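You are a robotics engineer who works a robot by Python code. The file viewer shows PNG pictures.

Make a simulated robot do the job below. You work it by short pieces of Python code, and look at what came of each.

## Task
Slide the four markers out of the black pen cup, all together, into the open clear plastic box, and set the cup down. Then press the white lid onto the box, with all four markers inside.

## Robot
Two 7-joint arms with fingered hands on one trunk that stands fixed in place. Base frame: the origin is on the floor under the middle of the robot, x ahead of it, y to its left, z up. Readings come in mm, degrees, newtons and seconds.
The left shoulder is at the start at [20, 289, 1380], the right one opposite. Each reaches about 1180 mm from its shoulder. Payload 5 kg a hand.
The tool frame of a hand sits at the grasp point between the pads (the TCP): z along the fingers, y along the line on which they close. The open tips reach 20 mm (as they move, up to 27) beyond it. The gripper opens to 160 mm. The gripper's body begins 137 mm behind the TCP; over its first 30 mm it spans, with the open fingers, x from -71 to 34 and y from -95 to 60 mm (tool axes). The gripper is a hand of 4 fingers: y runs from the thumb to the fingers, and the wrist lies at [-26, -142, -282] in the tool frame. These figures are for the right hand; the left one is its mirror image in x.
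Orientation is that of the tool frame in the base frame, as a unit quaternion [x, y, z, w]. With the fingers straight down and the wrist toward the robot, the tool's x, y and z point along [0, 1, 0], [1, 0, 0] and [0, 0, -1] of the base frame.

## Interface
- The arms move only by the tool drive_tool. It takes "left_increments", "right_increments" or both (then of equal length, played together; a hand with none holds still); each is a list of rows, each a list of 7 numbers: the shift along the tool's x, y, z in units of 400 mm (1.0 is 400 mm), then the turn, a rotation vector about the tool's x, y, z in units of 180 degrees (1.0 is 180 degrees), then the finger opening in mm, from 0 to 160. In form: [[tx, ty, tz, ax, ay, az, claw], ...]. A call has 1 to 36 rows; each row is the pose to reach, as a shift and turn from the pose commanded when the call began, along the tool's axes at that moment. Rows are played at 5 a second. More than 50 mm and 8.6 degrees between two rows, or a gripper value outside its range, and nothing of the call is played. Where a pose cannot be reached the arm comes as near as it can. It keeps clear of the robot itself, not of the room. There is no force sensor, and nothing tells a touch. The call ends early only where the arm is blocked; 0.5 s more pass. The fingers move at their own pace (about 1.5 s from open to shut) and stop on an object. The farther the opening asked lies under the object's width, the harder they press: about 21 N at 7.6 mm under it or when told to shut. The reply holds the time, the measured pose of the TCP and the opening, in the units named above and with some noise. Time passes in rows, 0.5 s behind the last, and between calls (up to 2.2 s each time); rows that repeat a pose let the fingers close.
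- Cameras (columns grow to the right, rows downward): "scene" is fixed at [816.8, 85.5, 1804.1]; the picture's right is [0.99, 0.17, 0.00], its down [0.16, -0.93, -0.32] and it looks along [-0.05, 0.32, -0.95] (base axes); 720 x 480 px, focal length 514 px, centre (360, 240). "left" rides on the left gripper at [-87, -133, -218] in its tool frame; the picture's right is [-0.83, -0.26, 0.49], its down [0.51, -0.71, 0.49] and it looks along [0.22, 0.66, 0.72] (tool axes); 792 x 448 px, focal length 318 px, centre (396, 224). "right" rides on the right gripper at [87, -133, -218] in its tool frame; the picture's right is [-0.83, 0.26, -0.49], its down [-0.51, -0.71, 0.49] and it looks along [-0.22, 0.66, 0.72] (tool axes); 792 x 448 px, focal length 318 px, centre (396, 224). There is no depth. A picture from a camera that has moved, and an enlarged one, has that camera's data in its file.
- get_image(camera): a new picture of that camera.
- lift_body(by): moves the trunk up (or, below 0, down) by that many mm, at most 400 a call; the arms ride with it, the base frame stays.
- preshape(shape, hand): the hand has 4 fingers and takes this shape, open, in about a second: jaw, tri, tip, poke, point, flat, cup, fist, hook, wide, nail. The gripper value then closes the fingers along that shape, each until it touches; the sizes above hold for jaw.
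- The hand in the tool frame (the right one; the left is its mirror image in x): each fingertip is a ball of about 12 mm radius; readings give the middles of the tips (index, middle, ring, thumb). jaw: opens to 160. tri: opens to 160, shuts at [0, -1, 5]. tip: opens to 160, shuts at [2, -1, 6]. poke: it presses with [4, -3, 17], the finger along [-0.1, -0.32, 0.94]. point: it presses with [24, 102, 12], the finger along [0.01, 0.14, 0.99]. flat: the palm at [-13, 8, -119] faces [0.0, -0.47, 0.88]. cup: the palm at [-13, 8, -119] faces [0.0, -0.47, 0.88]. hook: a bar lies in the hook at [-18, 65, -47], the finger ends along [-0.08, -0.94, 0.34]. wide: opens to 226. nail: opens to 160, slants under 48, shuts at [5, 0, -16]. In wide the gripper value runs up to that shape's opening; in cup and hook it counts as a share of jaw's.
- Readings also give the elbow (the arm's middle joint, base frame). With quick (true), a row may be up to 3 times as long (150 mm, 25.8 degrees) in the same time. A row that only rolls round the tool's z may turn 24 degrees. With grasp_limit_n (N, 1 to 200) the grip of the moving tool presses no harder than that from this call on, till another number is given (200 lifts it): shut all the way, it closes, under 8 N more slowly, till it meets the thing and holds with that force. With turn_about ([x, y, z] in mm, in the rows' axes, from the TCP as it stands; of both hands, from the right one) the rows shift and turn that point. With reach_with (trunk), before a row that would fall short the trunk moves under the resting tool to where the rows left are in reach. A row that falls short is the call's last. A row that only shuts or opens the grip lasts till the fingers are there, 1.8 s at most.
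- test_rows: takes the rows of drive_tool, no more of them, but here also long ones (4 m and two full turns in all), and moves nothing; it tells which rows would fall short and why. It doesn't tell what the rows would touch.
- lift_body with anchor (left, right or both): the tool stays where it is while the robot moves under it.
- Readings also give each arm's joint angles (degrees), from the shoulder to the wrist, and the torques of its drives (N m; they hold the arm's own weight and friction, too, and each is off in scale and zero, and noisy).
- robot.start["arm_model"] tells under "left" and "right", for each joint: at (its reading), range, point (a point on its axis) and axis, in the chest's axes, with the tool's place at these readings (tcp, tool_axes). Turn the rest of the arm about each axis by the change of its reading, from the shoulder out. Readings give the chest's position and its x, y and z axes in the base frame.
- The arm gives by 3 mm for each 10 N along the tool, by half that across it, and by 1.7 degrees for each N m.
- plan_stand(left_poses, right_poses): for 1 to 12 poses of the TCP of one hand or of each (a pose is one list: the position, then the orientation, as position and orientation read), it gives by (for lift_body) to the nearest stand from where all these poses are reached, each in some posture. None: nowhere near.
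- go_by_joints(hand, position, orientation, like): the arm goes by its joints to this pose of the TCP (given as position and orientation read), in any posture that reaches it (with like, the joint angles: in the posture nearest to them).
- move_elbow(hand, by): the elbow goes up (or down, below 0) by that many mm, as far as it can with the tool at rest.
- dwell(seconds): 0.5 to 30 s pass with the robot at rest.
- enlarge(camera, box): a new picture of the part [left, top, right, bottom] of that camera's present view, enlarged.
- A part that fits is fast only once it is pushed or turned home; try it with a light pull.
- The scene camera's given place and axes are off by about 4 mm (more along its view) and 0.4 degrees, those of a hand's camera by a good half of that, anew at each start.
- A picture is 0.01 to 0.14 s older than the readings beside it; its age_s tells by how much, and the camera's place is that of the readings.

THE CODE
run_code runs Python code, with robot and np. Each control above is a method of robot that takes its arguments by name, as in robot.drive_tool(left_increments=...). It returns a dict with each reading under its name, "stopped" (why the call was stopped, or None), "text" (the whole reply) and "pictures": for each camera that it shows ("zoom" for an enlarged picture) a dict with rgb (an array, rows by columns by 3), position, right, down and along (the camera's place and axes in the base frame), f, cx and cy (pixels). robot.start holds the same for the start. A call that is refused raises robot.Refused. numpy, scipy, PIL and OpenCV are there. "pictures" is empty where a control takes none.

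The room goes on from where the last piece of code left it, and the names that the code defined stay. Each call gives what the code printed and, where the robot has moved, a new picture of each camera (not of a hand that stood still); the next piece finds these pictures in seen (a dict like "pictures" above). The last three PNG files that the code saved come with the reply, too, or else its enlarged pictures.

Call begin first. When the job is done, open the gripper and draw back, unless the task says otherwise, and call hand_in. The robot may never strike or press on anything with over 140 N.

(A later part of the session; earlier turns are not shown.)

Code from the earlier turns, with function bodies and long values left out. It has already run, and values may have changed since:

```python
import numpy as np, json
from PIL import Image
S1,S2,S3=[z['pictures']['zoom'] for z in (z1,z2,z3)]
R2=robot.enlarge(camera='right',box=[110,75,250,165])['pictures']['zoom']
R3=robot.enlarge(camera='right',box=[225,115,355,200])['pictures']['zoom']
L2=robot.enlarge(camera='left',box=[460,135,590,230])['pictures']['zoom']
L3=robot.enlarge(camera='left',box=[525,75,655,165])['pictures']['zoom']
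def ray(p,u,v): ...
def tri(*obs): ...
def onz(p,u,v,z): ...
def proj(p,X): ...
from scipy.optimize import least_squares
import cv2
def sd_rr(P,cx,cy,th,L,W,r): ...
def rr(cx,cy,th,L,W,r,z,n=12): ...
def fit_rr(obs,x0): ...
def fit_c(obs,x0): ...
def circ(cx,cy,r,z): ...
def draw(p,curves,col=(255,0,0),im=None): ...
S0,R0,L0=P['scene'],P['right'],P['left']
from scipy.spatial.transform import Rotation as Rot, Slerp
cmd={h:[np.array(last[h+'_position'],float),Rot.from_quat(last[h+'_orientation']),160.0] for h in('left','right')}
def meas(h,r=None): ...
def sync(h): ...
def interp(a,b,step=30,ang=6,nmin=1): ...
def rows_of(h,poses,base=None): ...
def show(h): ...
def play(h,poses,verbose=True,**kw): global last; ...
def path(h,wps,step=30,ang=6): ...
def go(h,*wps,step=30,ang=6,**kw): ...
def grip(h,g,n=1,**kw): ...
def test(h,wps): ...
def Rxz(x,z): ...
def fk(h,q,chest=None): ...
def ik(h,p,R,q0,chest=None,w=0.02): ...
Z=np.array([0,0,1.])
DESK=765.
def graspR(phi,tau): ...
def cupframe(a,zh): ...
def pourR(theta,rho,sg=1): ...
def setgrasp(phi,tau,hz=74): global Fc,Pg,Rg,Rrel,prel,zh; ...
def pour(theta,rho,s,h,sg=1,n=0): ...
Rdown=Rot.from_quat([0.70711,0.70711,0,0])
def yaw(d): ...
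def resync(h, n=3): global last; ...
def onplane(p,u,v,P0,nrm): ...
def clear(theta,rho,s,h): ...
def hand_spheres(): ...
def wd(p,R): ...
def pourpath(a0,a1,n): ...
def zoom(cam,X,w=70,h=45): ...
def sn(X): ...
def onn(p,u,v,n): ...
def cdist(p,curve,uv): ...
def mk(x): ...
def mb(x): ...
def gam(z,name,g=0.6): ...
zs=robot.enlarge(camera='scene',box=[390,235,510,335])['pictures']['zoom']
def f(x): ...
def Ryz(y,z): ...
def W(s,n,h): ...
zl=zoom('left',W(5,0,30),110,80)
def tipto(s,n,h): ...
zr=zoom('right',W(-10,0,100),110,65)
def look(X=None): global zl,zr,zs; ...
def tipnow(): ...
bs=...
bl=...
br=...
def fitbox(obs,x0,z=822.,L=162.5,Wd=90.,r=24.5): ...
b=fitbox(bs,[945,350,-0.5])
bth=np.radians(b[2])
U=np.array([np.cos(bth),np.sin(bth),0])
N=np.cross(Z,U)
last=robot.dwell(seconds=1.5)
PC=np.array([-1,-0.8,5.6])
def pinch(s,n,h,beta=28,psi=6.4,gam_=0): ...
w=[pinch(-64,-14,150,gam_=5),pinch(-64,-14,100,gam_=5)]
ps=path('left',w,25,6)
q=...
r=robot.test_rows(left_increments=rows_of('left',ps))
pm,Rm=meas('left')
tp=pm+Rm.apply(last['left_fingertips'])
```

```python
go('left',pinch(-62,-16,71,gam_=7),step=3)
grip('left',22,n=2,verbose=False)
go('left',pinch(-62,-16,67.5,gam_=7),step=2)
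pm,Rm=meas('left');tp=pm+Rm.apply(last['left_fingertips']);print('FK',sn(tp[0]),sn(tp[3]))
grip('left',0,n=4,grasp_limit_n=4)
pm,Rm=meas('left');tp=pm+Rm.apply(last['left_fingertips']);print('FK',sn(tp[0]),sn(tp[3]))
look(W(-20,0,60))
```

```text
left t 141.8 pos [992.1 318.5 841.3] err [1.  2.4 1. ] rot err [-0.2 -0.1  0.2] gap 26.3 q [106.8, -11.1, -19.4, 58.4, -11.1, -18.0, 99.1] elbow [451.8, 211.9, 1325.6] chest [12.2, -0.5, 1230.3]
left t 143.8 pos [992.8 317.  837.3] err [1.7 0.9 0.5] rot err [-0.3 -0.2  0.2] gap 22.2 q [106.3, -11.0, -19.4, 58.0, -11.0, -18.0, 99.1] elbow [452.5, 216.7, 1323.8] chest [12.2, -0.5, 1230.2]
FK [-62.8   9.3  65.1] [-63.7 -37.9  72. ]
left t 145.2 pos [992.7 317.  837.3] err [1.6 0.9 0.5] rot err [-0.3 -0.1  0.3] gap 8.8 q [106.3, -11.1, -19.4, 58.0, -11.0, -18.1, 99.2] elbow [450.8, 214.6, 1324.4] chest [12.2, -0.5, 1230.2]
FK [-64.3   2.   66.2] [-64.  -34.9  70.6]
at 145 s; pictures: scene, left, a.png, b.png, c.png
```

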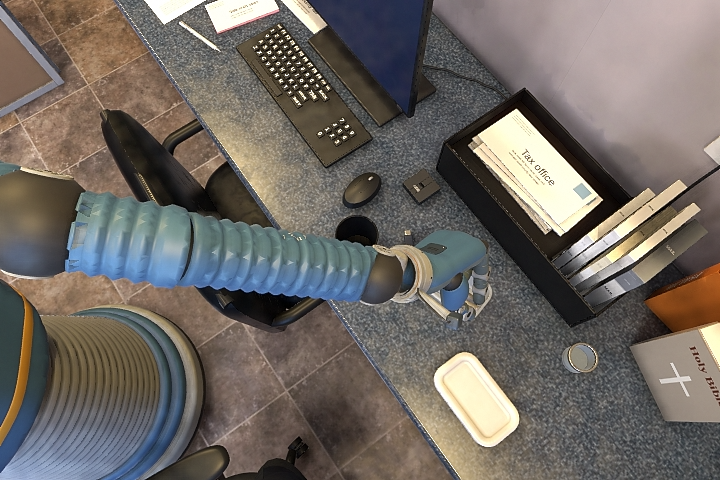

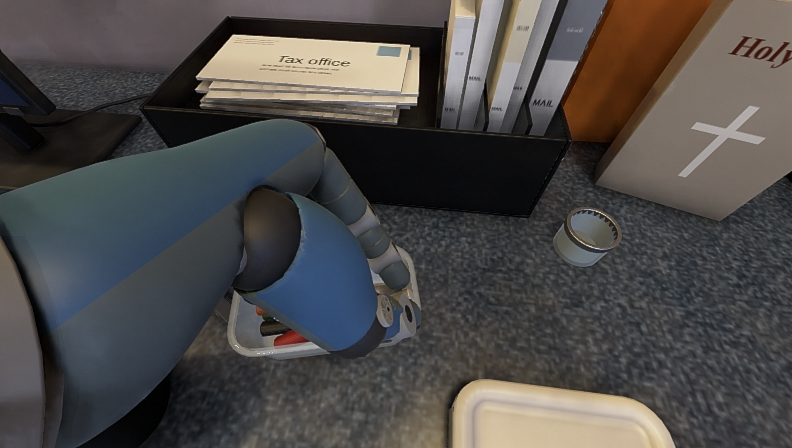

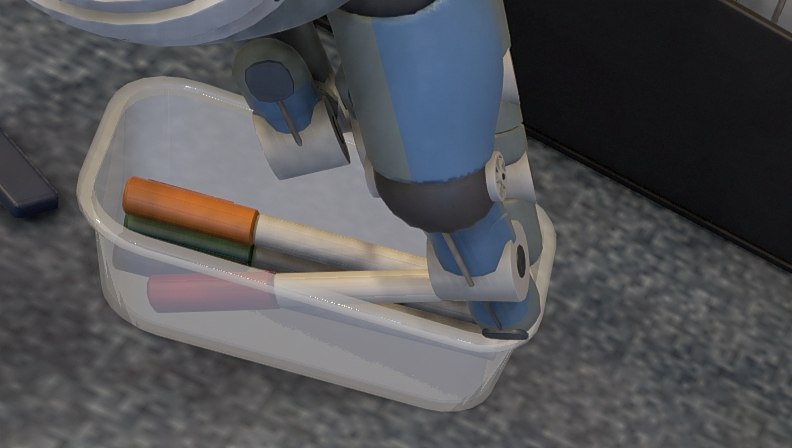

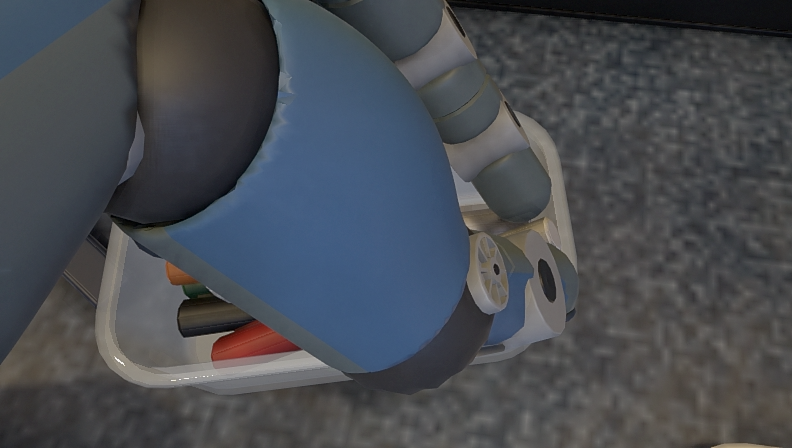

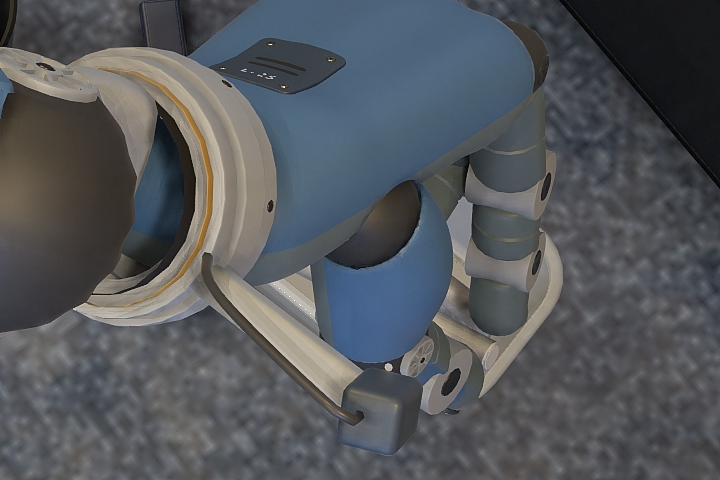

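```python
grip('left',0,n=2,grasp_limit_n=6,verbose=False)
go('left',pinch(-63,-16,71,gam_=7),step=1.5)
go('left',pinch(-63,-16,71,beta=19,gam_=7),step=3,ang=1.8)
print(last['left_fingertips'])
look(W(-10,0,50))
```

```text
left t 146.5 pos [994.5 318.5 839. ] err [ 2.5  2.9 -1.3] rot err [-0.3  0.   0.3] gap 7.5 q [106.4, -11.0, -19.3, 57.8, -11.0, -18.3, 99.0] elbow [452.0, 215.4, 1325.5] chest [12.2, -0.6, 1230.3]
left t 148.3 pos [993.6 316.6 841. ] err [0.9 1.2 0.2] rot err [-0.1  0.1  0.1] gap 7.5 q [103.3, -8.5, -16.7, 45.4, -12.3, -34.4, 91.7] elbow [460.0, 231.4, 1304.3] chest [12.4, -0.6, 1230.2]
[[-4.6, 15.3, 7.0], [15.5, -3.8, -90.7], [44.9, -6.2, -102.3], [0.2, -21.4, 4.9]]
at 148 s; pictures: scene, left, a.png, b.png, c.png
```

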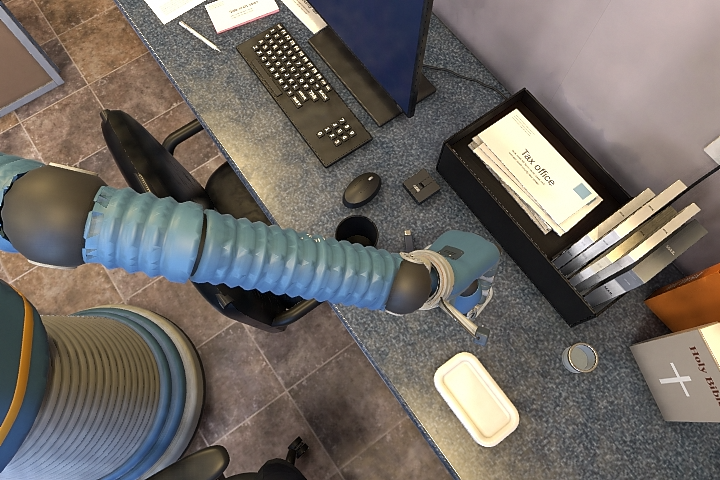

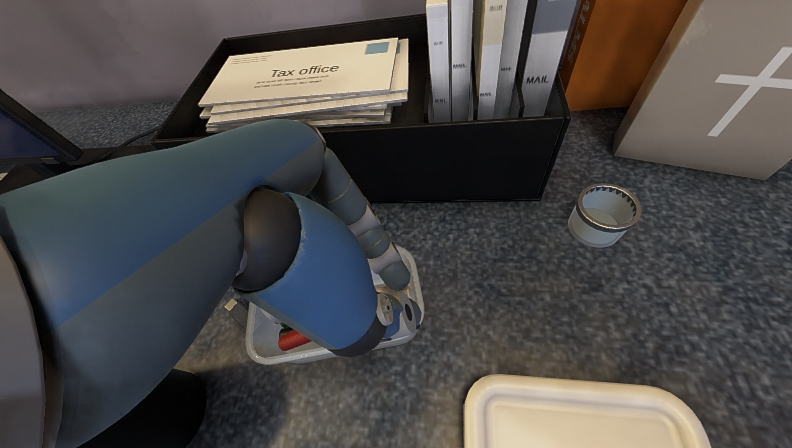

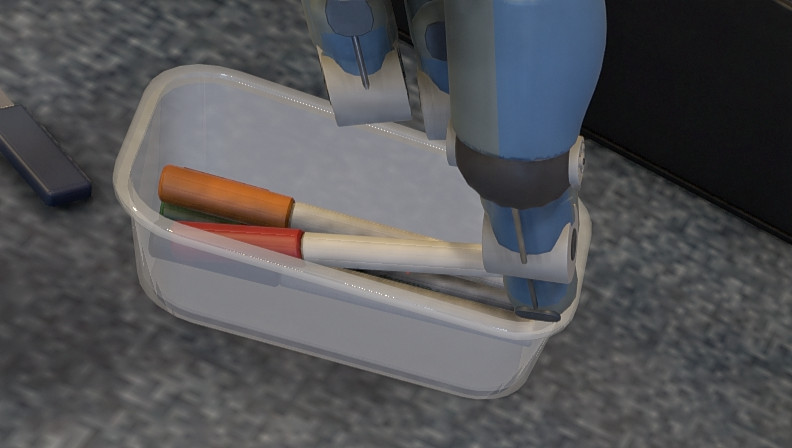

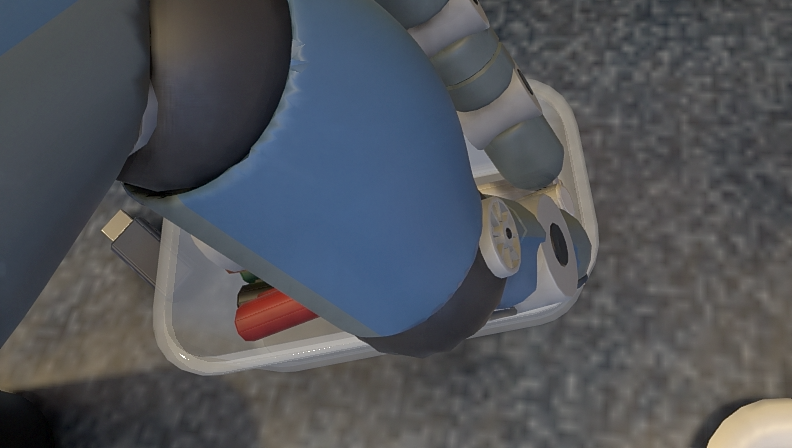

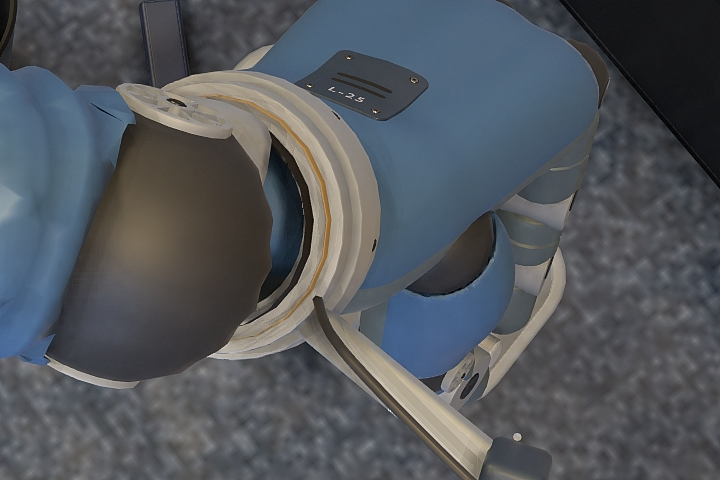

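```python
br=[(zr,[(113,182),(120,150),(150,85),(185,65),(225,69),(320,102),(592,235),(585,280),(570,322),(535,342),(480,330),(300,280),(150,228),(122,208)])]
bl=[(zl,[(154,315),(160,230),(165,355),(200,374),(270,366),(340,352),(540,325),(580,297),(598,250),(587,170),(570,105),(540,82)])]
for o in (bl,br): b=fitbox(o,[947,358,-0.5]);print(b,sn(np.array([b[0],b[1],765])))
X,e=tri((zl,241,325),(zr,172,239));print('red front',sn(X),e)
X,e=tri((zl,239,298),(zr,152,243));print('black front',sn(X),e)
for h in (28,33,38): print(h,sn(onz(zl,241,325,765+h)),sn(onz(zr,172,239,765+h)))
print('black',sn(onz(zl,239,298,777)),sn(onz(zr,152,243,777)))
pm,Rm=meas('left');tp=pm+Rm.apply(last['left_fingertips']);print('FK',sn(tp[0]),sn(tp[3]))
```

```text
[950.3 358.8 -32.6   0.9] [-1.8  2.1  0. ]
[945.3 358.  -32.1   0.7] [ 2.1 -1.1  0. ]
red front [ 63.8 -14.7  22.5] [0.6, 0.6]
black front [74.3  2.9 -0.7] [1.5, 1.5]
28 [ 60.6 -16.8  28. ] [ 63.7 -19.   28. ]
33 [ 58.2 -18.4  33. ] [ 63.  -23.3  33. ]
38 [ 55.8 -20.   38. ] [ 62.4 -27.7  38. ]
black [69.6 -0.6 12. ] [71.5 -9.6 12. ]
FK [-65.2   1.8  69. ] [-64.1 -34.9  74. ]
at 148 s; pictures: none, as the robot has not moved
```

```python
b=fitbox(bl,[947,358,-0.5]);BOX=np.array([b[0],b[1],DESK]);bth=np.radians(b[2]);U=np.array([np.cos(bth),np.sin(bth),0]);N=np.cross(Z,U)
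def relmove(d,dyaw=0,dpitch=0,step=2,ang=1.2):
    p,R,g=cmd['left'];c=p+R.apply(PC);Q=yaw(dyaw)*Rot.from_rotvec(N*np.radians(dpitch));R2=Q*R
    return go('left',(c-U*d[0]+N*d[1]+Z*d[2]-R2.apply(PC),R2),step=step,ang=ang)
relmove((0,6,1),dyaw=-3.5)
relmove((7,0,0))
look(W(-10,0,50))
pm,Rm=meas('left');tp=pm+Rm.apply(last['left_fingertips']);print('FK',sn(tp[0]),sn(tp[3]))
```

```text
left t 149.4 pos [997.7 322.6 840.3] err [ 1.6  2.1 -1.5] rot err [-0.1 -0.1  0.3] gap 7.5 q [103.5, -7.0, -15.2, 45.5, -12.7, -32.4, 87.6] elbow [460.2, 244.0, 1302.7] chest [12.4, -0.3, 1230.2]
left t 150.6 pos [991.6 326.3 842.2] err [1.4 2.  0.4] rot err [-0.  -0.3  0.3] gap 7.5 q [104.7, -7.2, -15.4, 48.2, -12.7, -30.8, 87.8] elbow [460.5, 244.4, 1311.8] chest [12.3, -0.4, 1230.2]
FK [-57.3  10.   70.3] [-56.1 -26.7  75.1]
at 151 s; pictures: scene, left, a.png, b.png, c.png
```

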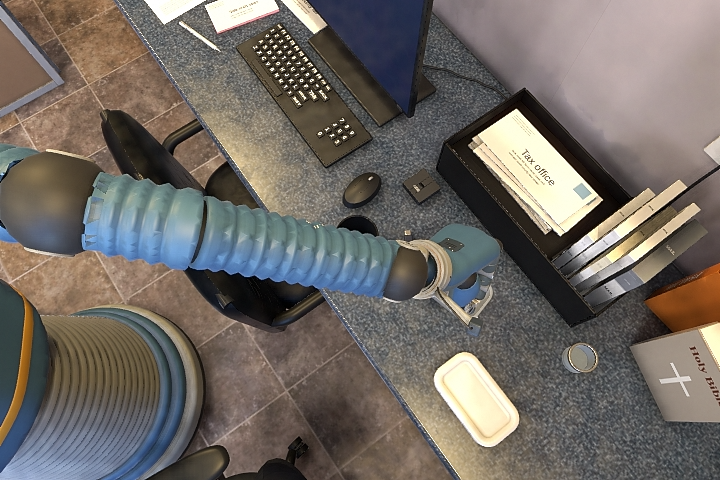

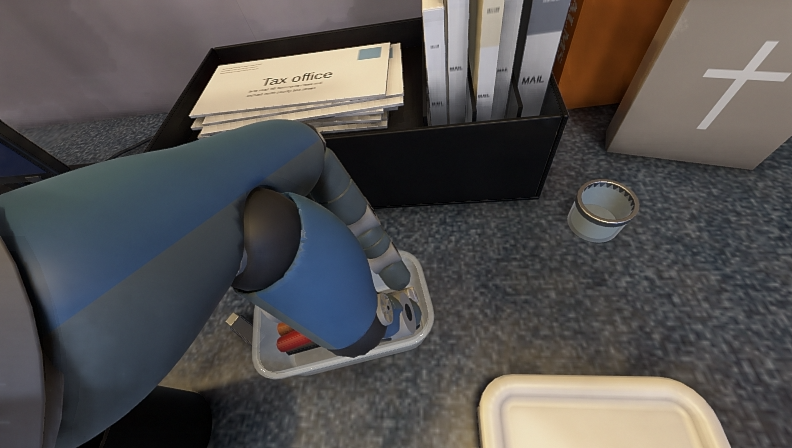

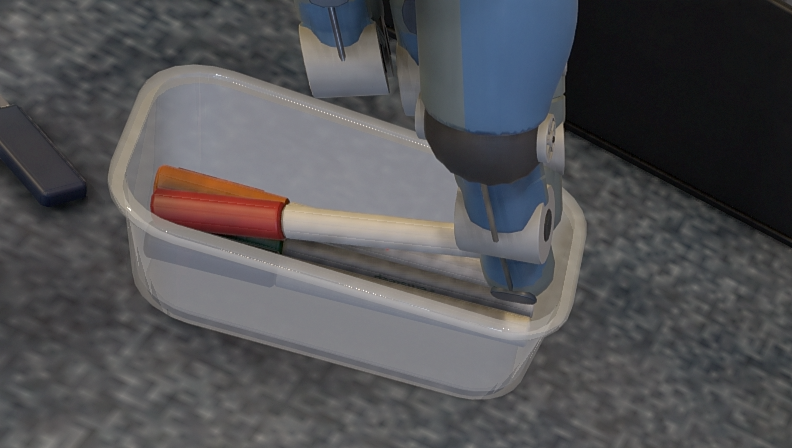

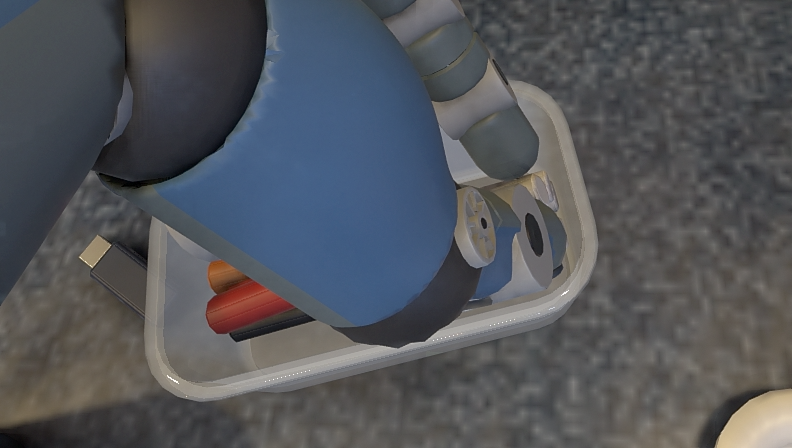

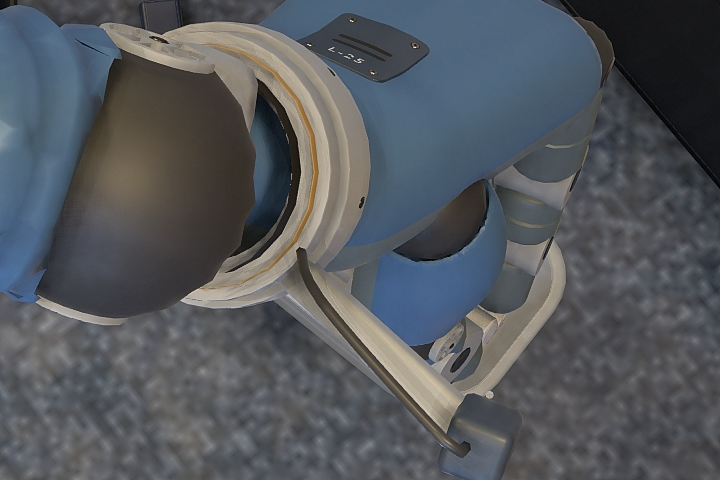

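```python
relmove((0,0,-6),dpitch=2)
grip('left',22,n=3)
relmove((0,0,25),step=6)
go('left',(cmd['left'][0]+Z*70-U*60+N*60,None),step=20)
look(W(0,0,35))
```

```text
left t 151.6 pos [991.9 325.3 837.5] err [1.6 1.1 1.6] rot err [-0.2  0.2 -0. ] gap 7.6 q [103.0, -6.8, -15.0, 44.3, -12.9, -34.7, 86.2] elbow [463.6, 244.0, 1299.3] chest [12.3, -0.4, 1230.3]
left t 153.6 pos [991.2 326.  836. ] err [0.9 1.8 0.1] rot err [-0.3  0.1 -0. ] gap 22.8 q [103.0, -6.8, -15.0, 44.5, -12.9, -34.5, 86.3] elbow [463.6, 244.0, 1299.3] chest [12.0, -0.5, 1230.3]
left t 155.0 pos [991.8 325.6 859.9] err [ 1.5  1.4 -1. ] rot err [-0.2  0.1  0. ] gap 23.0 q [105.3, -7.0, -14.8, 45.8, -12.6, -35.3, 85.6] elbow [458.2, 242.8, 1316.6] chest [12.2, -0.5, 1230.3]
left t 156.8 pos [973.1 407.5 930.9] err [ 1.1  0.4 -0. ] rot err [-0.3 -0.  -0.1] gap 22.9 q [114.5, -0.2, -11.8, 53.8, -15.4, -33.8, 79.1] elbow [440.6, 293.5, 1382.0] chest [12.0, 2.2, 1227.3]
at 157 s; pictures: scene, left, a.png, b.png, c.png
```

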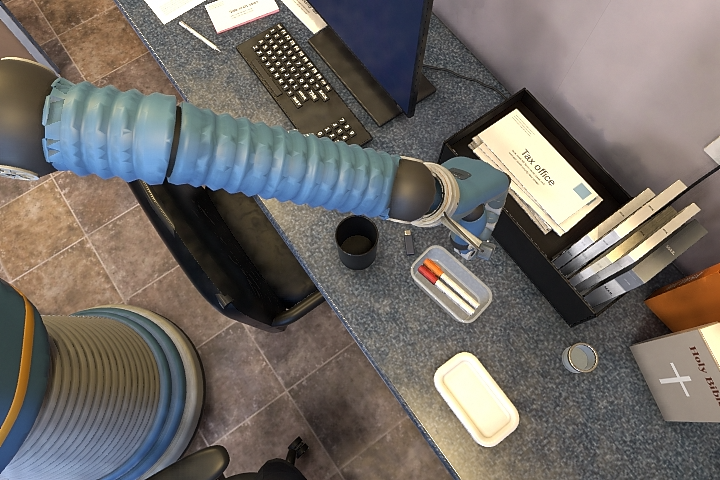

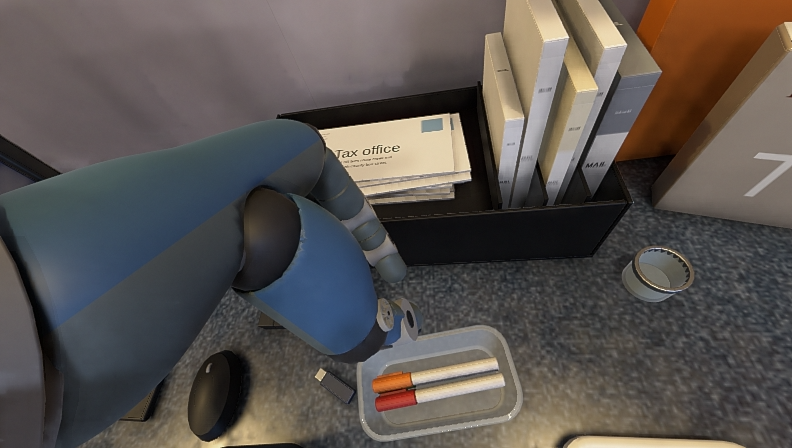

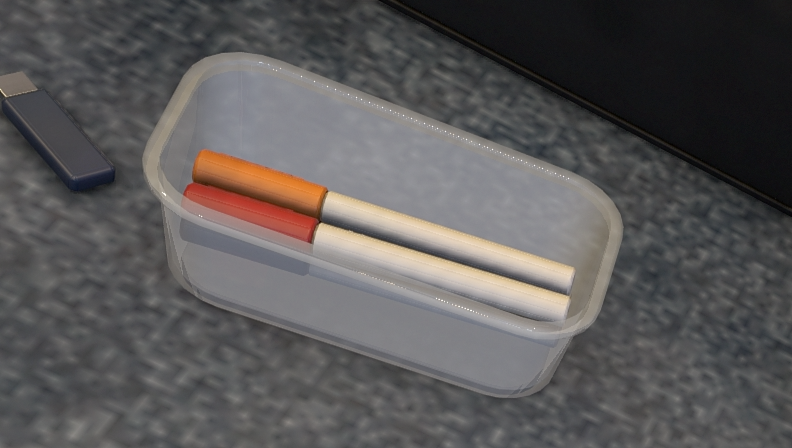

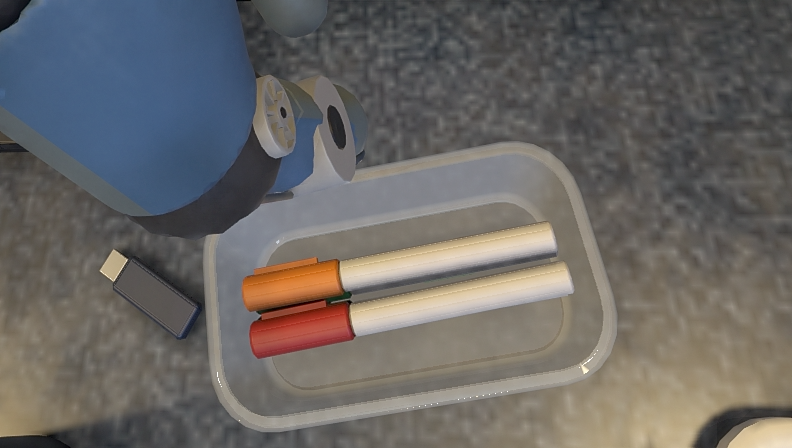

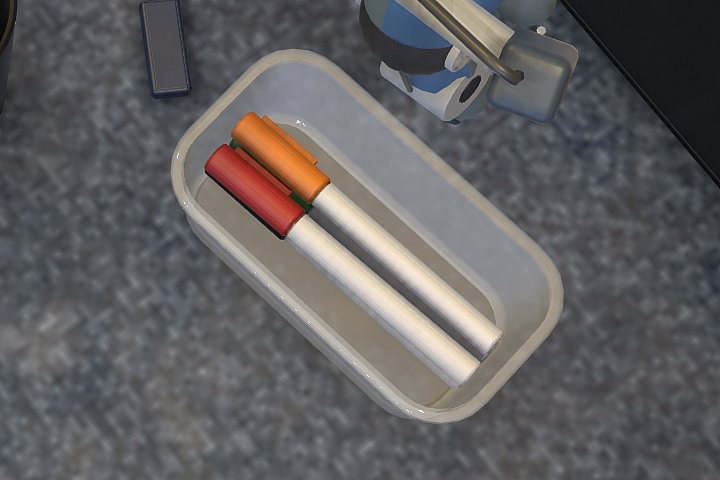

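```python
import os, glob
fs=sorted(glob.glob('/workdir/runs/start0/*.png'));print(len(fs),[os.path.basename(f) for f in fs[:12]])
for f in fs[:6]+fs[-12:-3]:
    print(os.path.basename(f),Image.open(f).info)
```

```text
3 ['a.png', 'b.png', 'c.png']
a.png {}
b.png {}
c.png {}
at 157 s; pictures: none, as the robot has not moved
```

```python
CAL=[]
def cap(tag,cams=('left',)):
    for c in cams:
        p=robot.get_image(camera=c)['pictures'][c];CAL.append((c,tag,p))
cap('p0')
CAL.append(('left','start',L0));CAL.append(('left','L2',L2));CAL.append(('left','L3',L3));CAL.append(('left','zl0',zl))
ZS_box=robot.enlarge(camera='scene',box=[390,235,510,335])['pictures']['zoom']
sync('right');go('right',([790,-170,1180],yaw(36)*Rdown),step=25)
go('left',(cmd['left'][0]+Z*40-N*50,None),step=25)
last=robot.lift_body(by=-140,anchor='both');print(last['stopped']);show('left');show('right')
last=robot.preshape(shape='tri',hand='left');last=robot.dwell(seconds=1.5);cmd['left'][2]=160
print(last['left_fingertips'])
grip('left',98,n=2);print(last['left_fingertips'])
grip('left',130,n=2);print(last['left_fingertips'])
cap('p1')
```

```text
right t 158.8 pos [ 788.1 -172.5 1180.3] err [-1.9 -2.5  0.3] rot err [ 0.3 -0.  -0.3] gap 121.7 q [149.1, 2.3, 3.9, 81.8, 27.0, -38.5, -51.7] elbow [276.7, -304.3, 1593.7] chest [11.5, 1.0, 1227.1]
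left t 159.9 pos [946.  365.6 971.1] err [0.9 0.7 0.2] rot err [ 0.  -0.2  0.2] gap 22.9 q [121.5, -5.1, -12.5, 63.1, -14.6, -32.6, 82.0] elbow [417.7, 257.8, 1435.0] chest [13.0, 0.5, 1227.1]
None
left t 162.8 pos [945.9 364.6 971.9] err [ 0.8 -0.3  1. ] rot err [-0.2 -0.   0. ] gap 22.9 q [129.4, -2.9, -9.7, 57.4, -14.6, -45.3, 76.6] elbow [389.3, 272.6, 1347.6] chest [10.0, 0.8, 1089.0]
right t 162.8 pos [ 787.  -174.3 1179.3] err [-3.  -4.3 -0.7] rot err [ 0.1 -0.1 -0.3] gap 121.7 q [152.2, -0.7, 0.0, 67.0, 25.9, -55.7, -44.4] elbow [257.7, -283.5, 1468.4] chest [10.0, 0.8, 1089.0]
[[-15.0, 90.9, 5.0], [16.3, 91.3, 7.8], [45.7, -11.8, -87.2], [-0.3, -94.1, 3.0]]
left t 167.1 pos [946.  364.6 971.4] err [ 0.9 -0.3  0.5] rot err [-0.4  0.   0.1] gap 98.8 q [129.4, -2.9, -9.7, 57.5, -14.6, -45.3, 76.7] elbow [389.3, 272.6, 1347.6] chest [10.1, 0.8, 1088.9]
[[-15.5, 61.7, 6.4], [15.5, 60.9, 5.7], [45.7, -11.8, -87.2], [-0.3, -63.2, 5.3]]
left t 168.1 pos [946.  364.6 971.4] err [ 0.9 -0.3  0.5] rot err [-0.4  0.   0.1] gap 131.1 q [129.4, -2.9, -9.7, 57.5, -14.6, -45.3, 76.7] elbow [389.3, 272.6, 1347.6] chest [10.1, 0.8, 1088.9]
[[-15.4, 77.4, 5.7], [15.2, 76.5, 5.5], [45.7, -11.8, -87.2], [-0.4, -79.1, 5.2]]
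at 168 s; pictures: scene, right, left, 269_zoom.png
```

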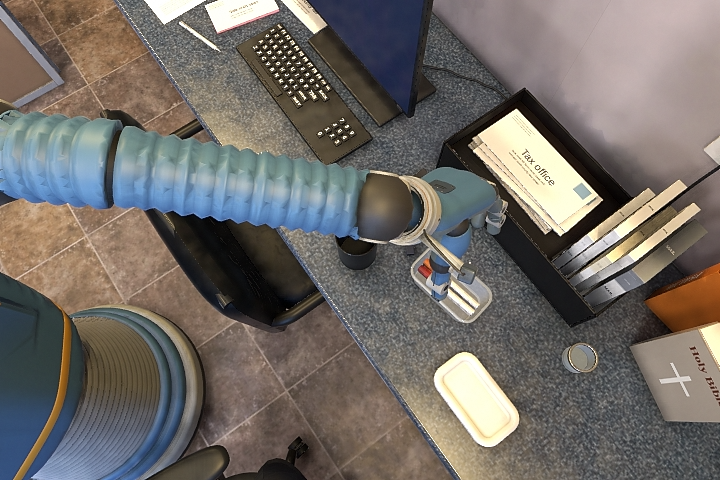

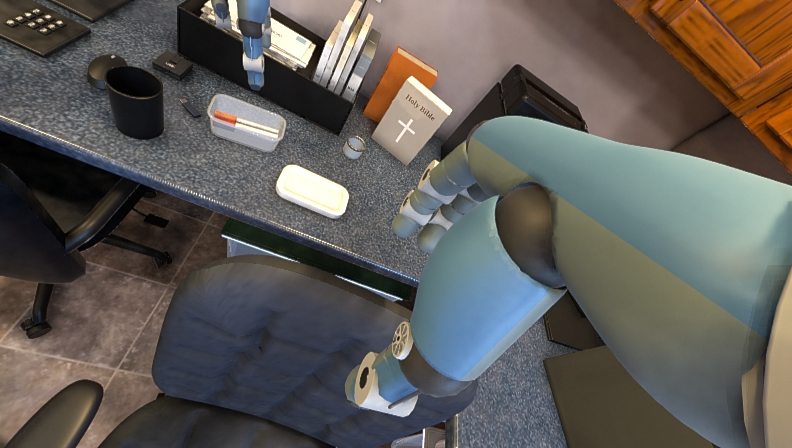

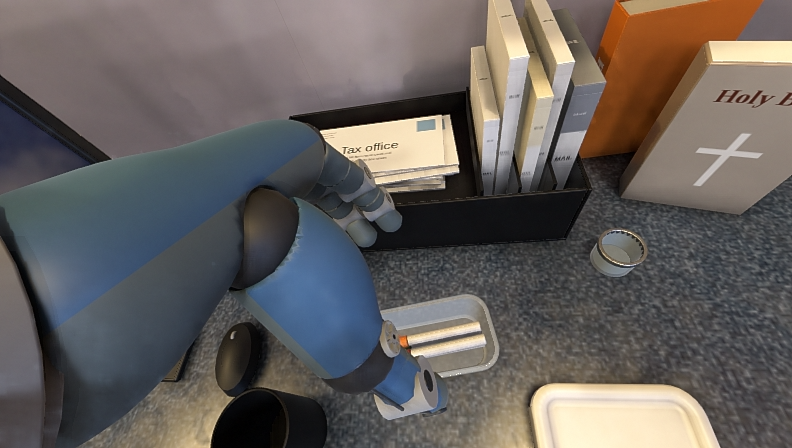

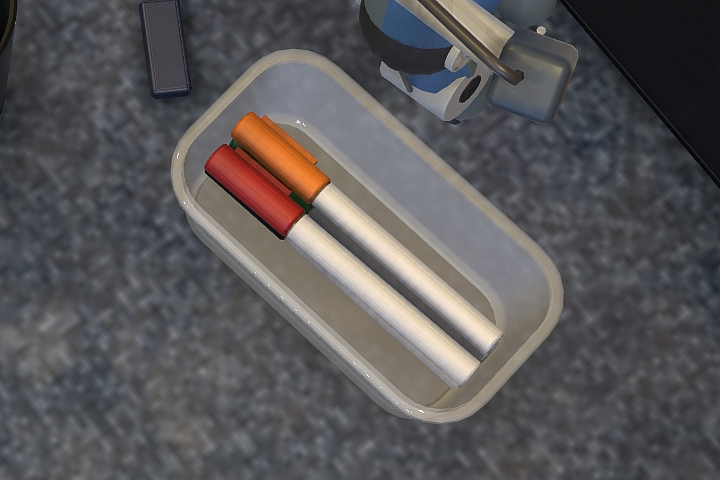

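```python
def Raz(az,beta=0,xt=0):
    a,b,x=np.radians([az,beta,xt]);y=np.array([np.cos(a),np.sin(a),0]);u=np.cross(y,Z)
    return Rot.from_rotvec(u*x)*Ryz(y,u*np.sin(b)-Z*np.cos(b))
def avgpic(cam='left',n=3):
    global last
    P_=[]
    for i in range(n):
        last=robot.dwell(seconds=0.5);p=robot.get_image(camera=cam)['pictures'][cam];P_.append(p)
    p=dict(P_[-1]);p['position']=np.mean([q['position'] for q in P_],0)
    R=Rot.from_matrix([np.stack([q['right'],q['down'],q['along']],1) for q in P_]).mean().as_matrix()
    p['right'],p['down'],p['along']=R.T;return p
def azoom(p,X,w=110,h=75,cam='left'):
    z=zoom(cam,X,w,h);z=dict(z)
    for k in('position','right','down','along'): z[k]=p[k]
    return z
LID=np.array([1027.9,151.4,765.])
views=[([900,330,935],Raz(-20,0,5)),([960,270,930],Raz(15,5,10)),([960,250,920],Raz(50,15)),([960,330,920],Raz(85,25))]
for w in views: print(wd(np.array(w[0],float)+[0,0,137],w[1]))
r=robot.test_rows(left_increments=rows_of('left',[[np.array(w[0],float),w[1],130] for w in views]));print(r['text'])
VB=[];VL=[]
if 'every row is in reach' in r['text']:
  ims=[]
  for i,w in enumerate(views):
    if not go('left',w,step=25,ang=6): break
    p=avgpic();CAL.append(('left',f'v{i}',p));ims.append(p['rgb'])
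    VB.append(azoom(p,BOX+Z*45));VL.append(azoom(p,LID+Z*15))
  Image.fromarray(np.vstack([np.hstack(ims[:2]),np.hstack(ims[2:])])).save('a.png')
  Image.fromarray(np.vstack([np.hstack([v['rgb'] for v in VB[:2]]),np.hstack([v['rgb'] for v in VB[2:]])])).save('b.png')
  Image.fromarray(np.vstack([np.hstack([v['rgb'] for v in VL[:2]]),np.hstack([v['rgb'] for v in VL[2:]])])).save('c.png')
```

```text
(array([ 752.9,  411.2, 1340.6]), 753)
(array([ 765.1,  270. , 1316.8]), 751)
(array([ 793.6,  204.3, 1322.7]), 784)
(array([ 805.4,  201. , 1301.6]), 793)
every row is in reach
left fingertips at the last pose, as now bent (base frame): [[984.0, 405.0, 921.0], [957.0, 408.0, 908.0], [883.0, 326.0, 980.0], [956.0, 251.0, 916.0]]
left t 172.2 pos [900.9 331.3 934.7] err [ 0.9  1.3 -0.3] rot err [-0.3 -0.1  0. ] gap 131.1 q [128.5, 29.5, 30.4, 70.3, -37.4, -29.9, -9.2] elbow [351.5, 491.9, 1314.7] chest [9.4, 0.4, 1089.7]
left t 175.9 pos [960.3 266.5 928.5] err [ 0.3 -3.5 -1.5] rot err [-0.   0.1 -0. ] gap 131.1 q [131.5, -2.3, -0.6, 71.0, -26.4, -14.9, 41.1] elbow [376.6, 270.0, 1359.6] chest [9.4, 0.7, 1089.9]
left t 179.9 pos [960.  248.6 920.4] err [ 0.  -1.4  0.4] rot err [-0.2  0.   0. ] gap 131.1 q [126.8, -13.2, -10.7, 61.7, -13.7, -34.3, 73.3] elbow [390.3, 193.2, 1325.6] chest [9.0, -0.7, 1089.6]
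left t 183.4 pos [960.1 330.4 918.4] err [ 0.1  0.4 -1.6] rot err [-0.   0.2 -0.1] gap 131.1 q [122.2, -17.8, -20.8, 58.3, -16.2, -46.0, 111.6] elbow [399.8, 164.4, 1292.2] chest [10.7, -0.1, 1090.4]
at 185 s; pictures: scene, left, a.png, b.png, c.png
```

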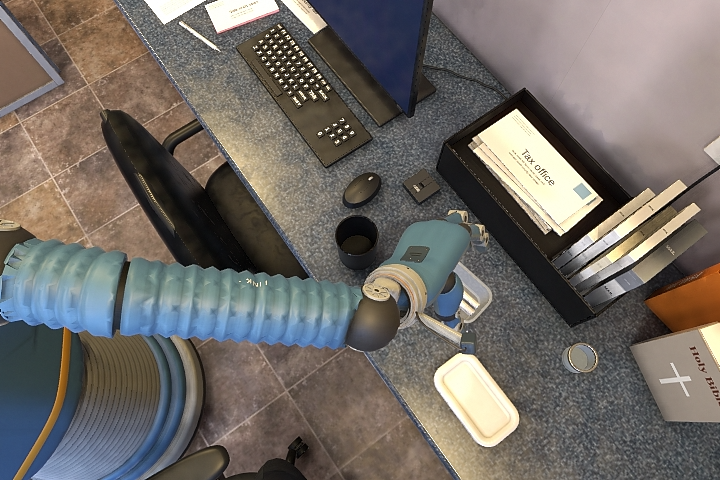

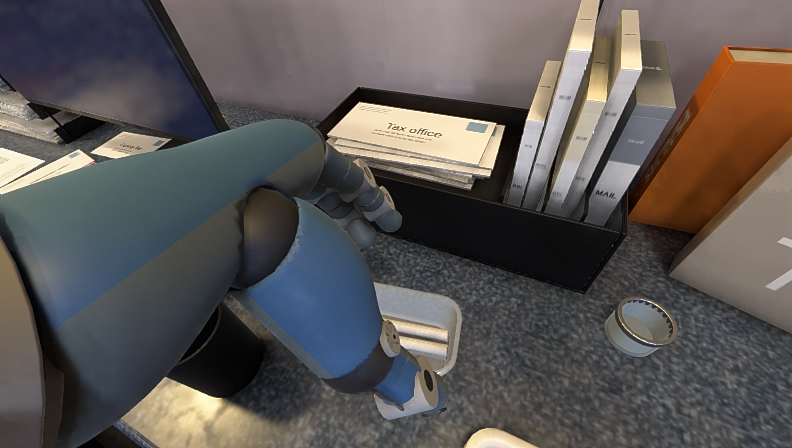

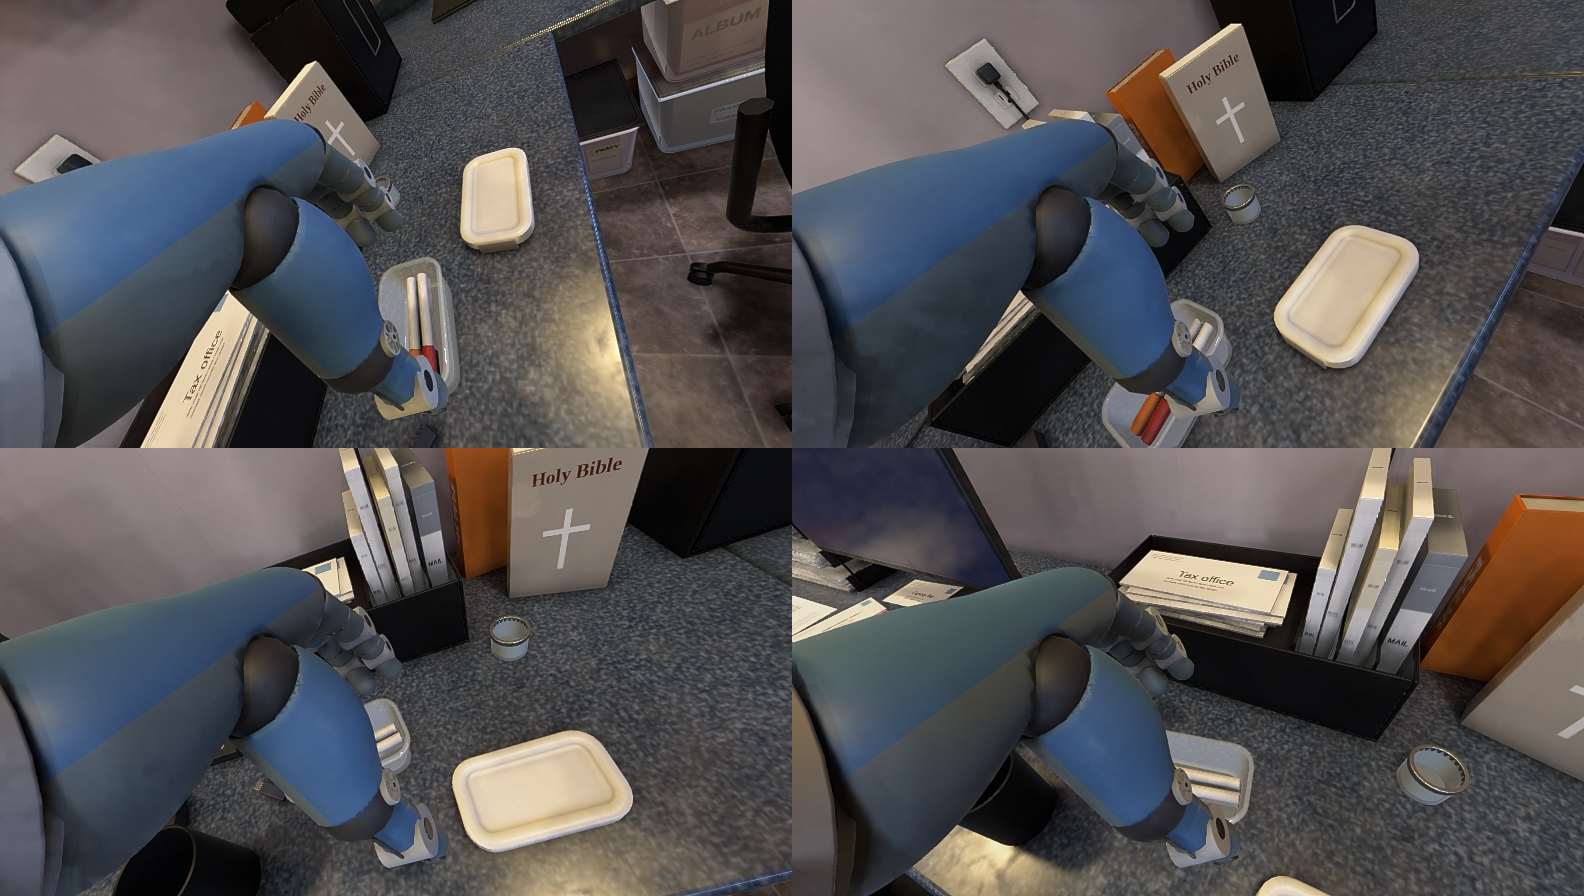

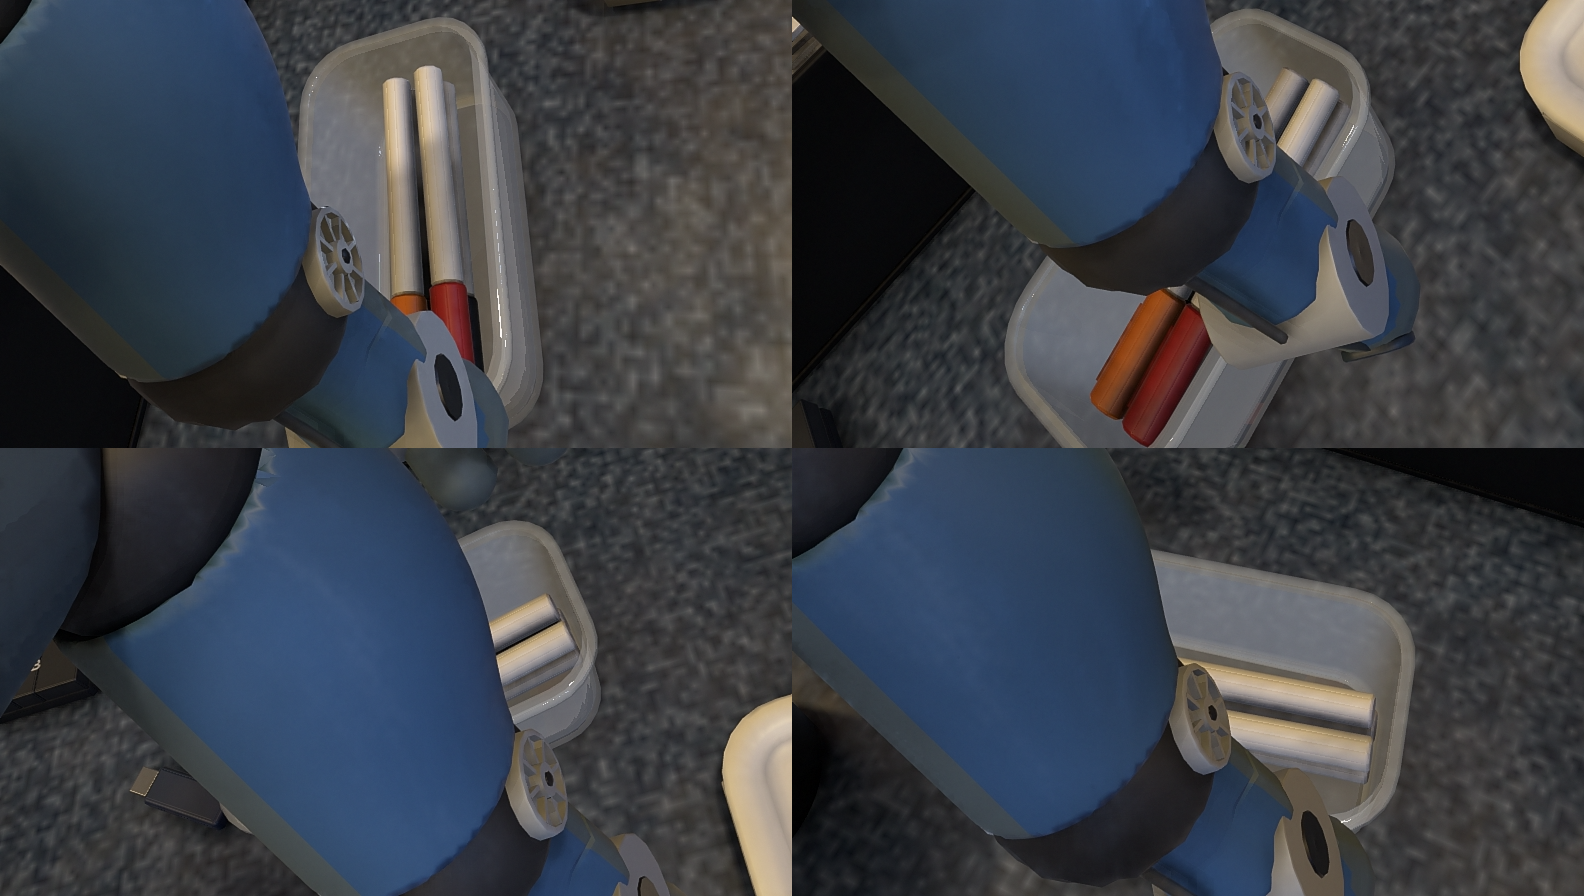

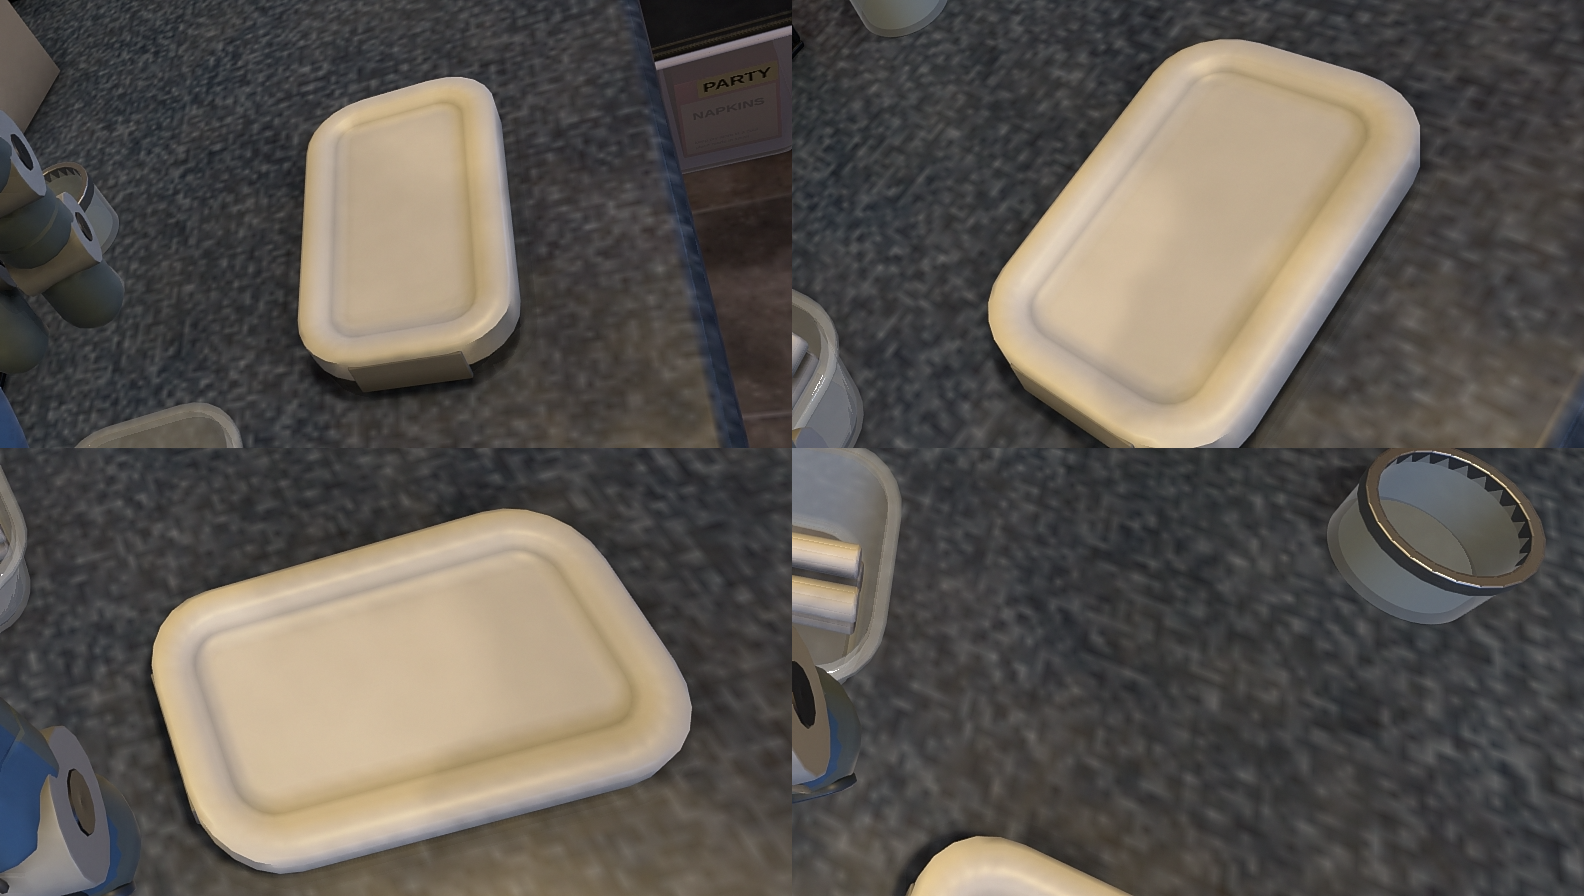

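```python
SC=[robot.enlarge(camera='scene',box=b)['pictures']['zoom'] for b in ([330,220,525,350],[480,250,675,380],[400,350,595,480],[525,350,720,480])]+[S1,S2,S3,ZS_box]
RC=[avgpic('right',2)];RC.append(azoom(RC[0],BOX,130,80,'right'));RC.append(azoom(RC[0],LID,100,60,'right'))
RES=0.8;GX,GY=np.meshgrid(np.arange(720,1400,RES),np.arange(-150,620,RES))
def ortho(p,z=765.):
    X=np.stack([GX.ravel(),GY.ravel(),np.full(GX.size,z)],1);uv=proj(p,X).astype(np.float32);zz=(X-p['position'])@p['along'];uv[zz<=0]=-9
    g=cv2.cvtColor(p['rgb'],cv2.COLOR_RGB2GRAY).astype(np.float32)
    o=cv2.remap(g,uv[:,0].reshape(GX.shape)-0.5,uv[:,1].reshape(GX.shape)-0.5,cv2.INTER_LINEAR,borderValue=-1000)
    v=o>=0;o=np.log(np.maximum(o,0)+8);o=cv2.GaussianBlur(o,(0,0),1.3)-cv2.GaussianBlur(o,(0,0),6)
    return o,v
OS=[ortho(p) for p in SC]
def matches(p,hw=24,sr=16):
    o,v=ortho(p);M=[]
    for k,(os_,vs) in enumerate(OS):
        for i in range(hw+sr,GX.shape[0]-hw-sr,36):
            for j in range(hw+sr,GX.shape[1]-hw-sr,36):
                if not v[i-hw:i+hw,j-hw:j+hw].all() or not vs[i-hw-sr:i+hw+sr,j-hw-sr:j+hw+sr].all(): continue
                t=o[i-hw:i+hw,j-hw:j+hw]
                if t.std()<0.015 or np.abs(t).max()>5*t.std(): continue
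                r=cv2.matchTemplate(os_[i-hw-sr:i+hw+sr,j-hw-sr:j+hw+sr],t,cv2.TM_CCOEFF_NORMED);a,b=np.unravel_index(r.argmax(),r.shape)
                if r.max()<0.7 or min(a,b)<1 or max(a,b)>2*sr-1: continue
                r2=r.copy();r2[max(a-5,0):a+6,max(b-5,0):b+6]=0
                if r2.max()>0.55: continue
                da=0.5*(r[a-1,b]-r[a+1,b])/(r[a-1,b]-2*r[a,b]+r[a+1,b]);db=0.5*(r[a,b-1]-r[a,b+1])/(r[a,b-1]-2*r[a,b]+r[a,b+1])
                X=np.array([GX[i,j],GY[i,j],765.]);M.append([X,X+np.array([b+db-sr,a+da-sr,0])*RES])
    return np.array(M)
SETS=[('left',t,p) for c,t,p in CAL]+[('left',f'vb{i}',p) for i,p in enumerate(VB)]+[('left',f'vl{i}',p) for i,p in enumerate(VL)]+[('right',f'r{i}',p) for i,p in enumerate(RC)]+[('right','R2',R2),('right','R3',R3)]
MM=[]
for c,t,p in SETS:
    M=matches(p);print(c,t,len(M),(np.median(M[:,1]-M[:,0],0)[:2] if len(M) else None))
    if len(M)>3: MM.append((c,t,p,M))
```

```text
left p0 94 [4.  1.4]
left start 123 [3.8 0.6]
left L2 32 [2.5 0.7]
left L3 44 [3.9 0.3]
left zl0 34 [3.4 1.8]
left p1 114 [3.  1.1]
left v0 88 [2.3 3.4]
left v1 96 [4.7 3.4]
left v2 111 [4.6 2.6]
left v3 77 [3.6 1.1]
left vb0 5 [2.1 2.2]
left vb1 0 None
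left vb2 13 [3.4 3. ]
left vb3 24 [3.2 1.4]
left vl0 80 [2.3 3.4]
left vl1 22 [4.2 3.5]
left vl2 2 [3.9 2. ]
left vl3 27 [3.8 0.8]
right r0 112 [8.3 2.5]
right r1 79 [8.1 2.4]
right r2 80 [8.5 2.5]
right R2 12 [ 3.4 -0.3]
right R3 31 [ 4.6 -0.3]
at 186 s; pictures: scene, 328_zoom.png, 334_zoom.png, 336_zoom.png
```

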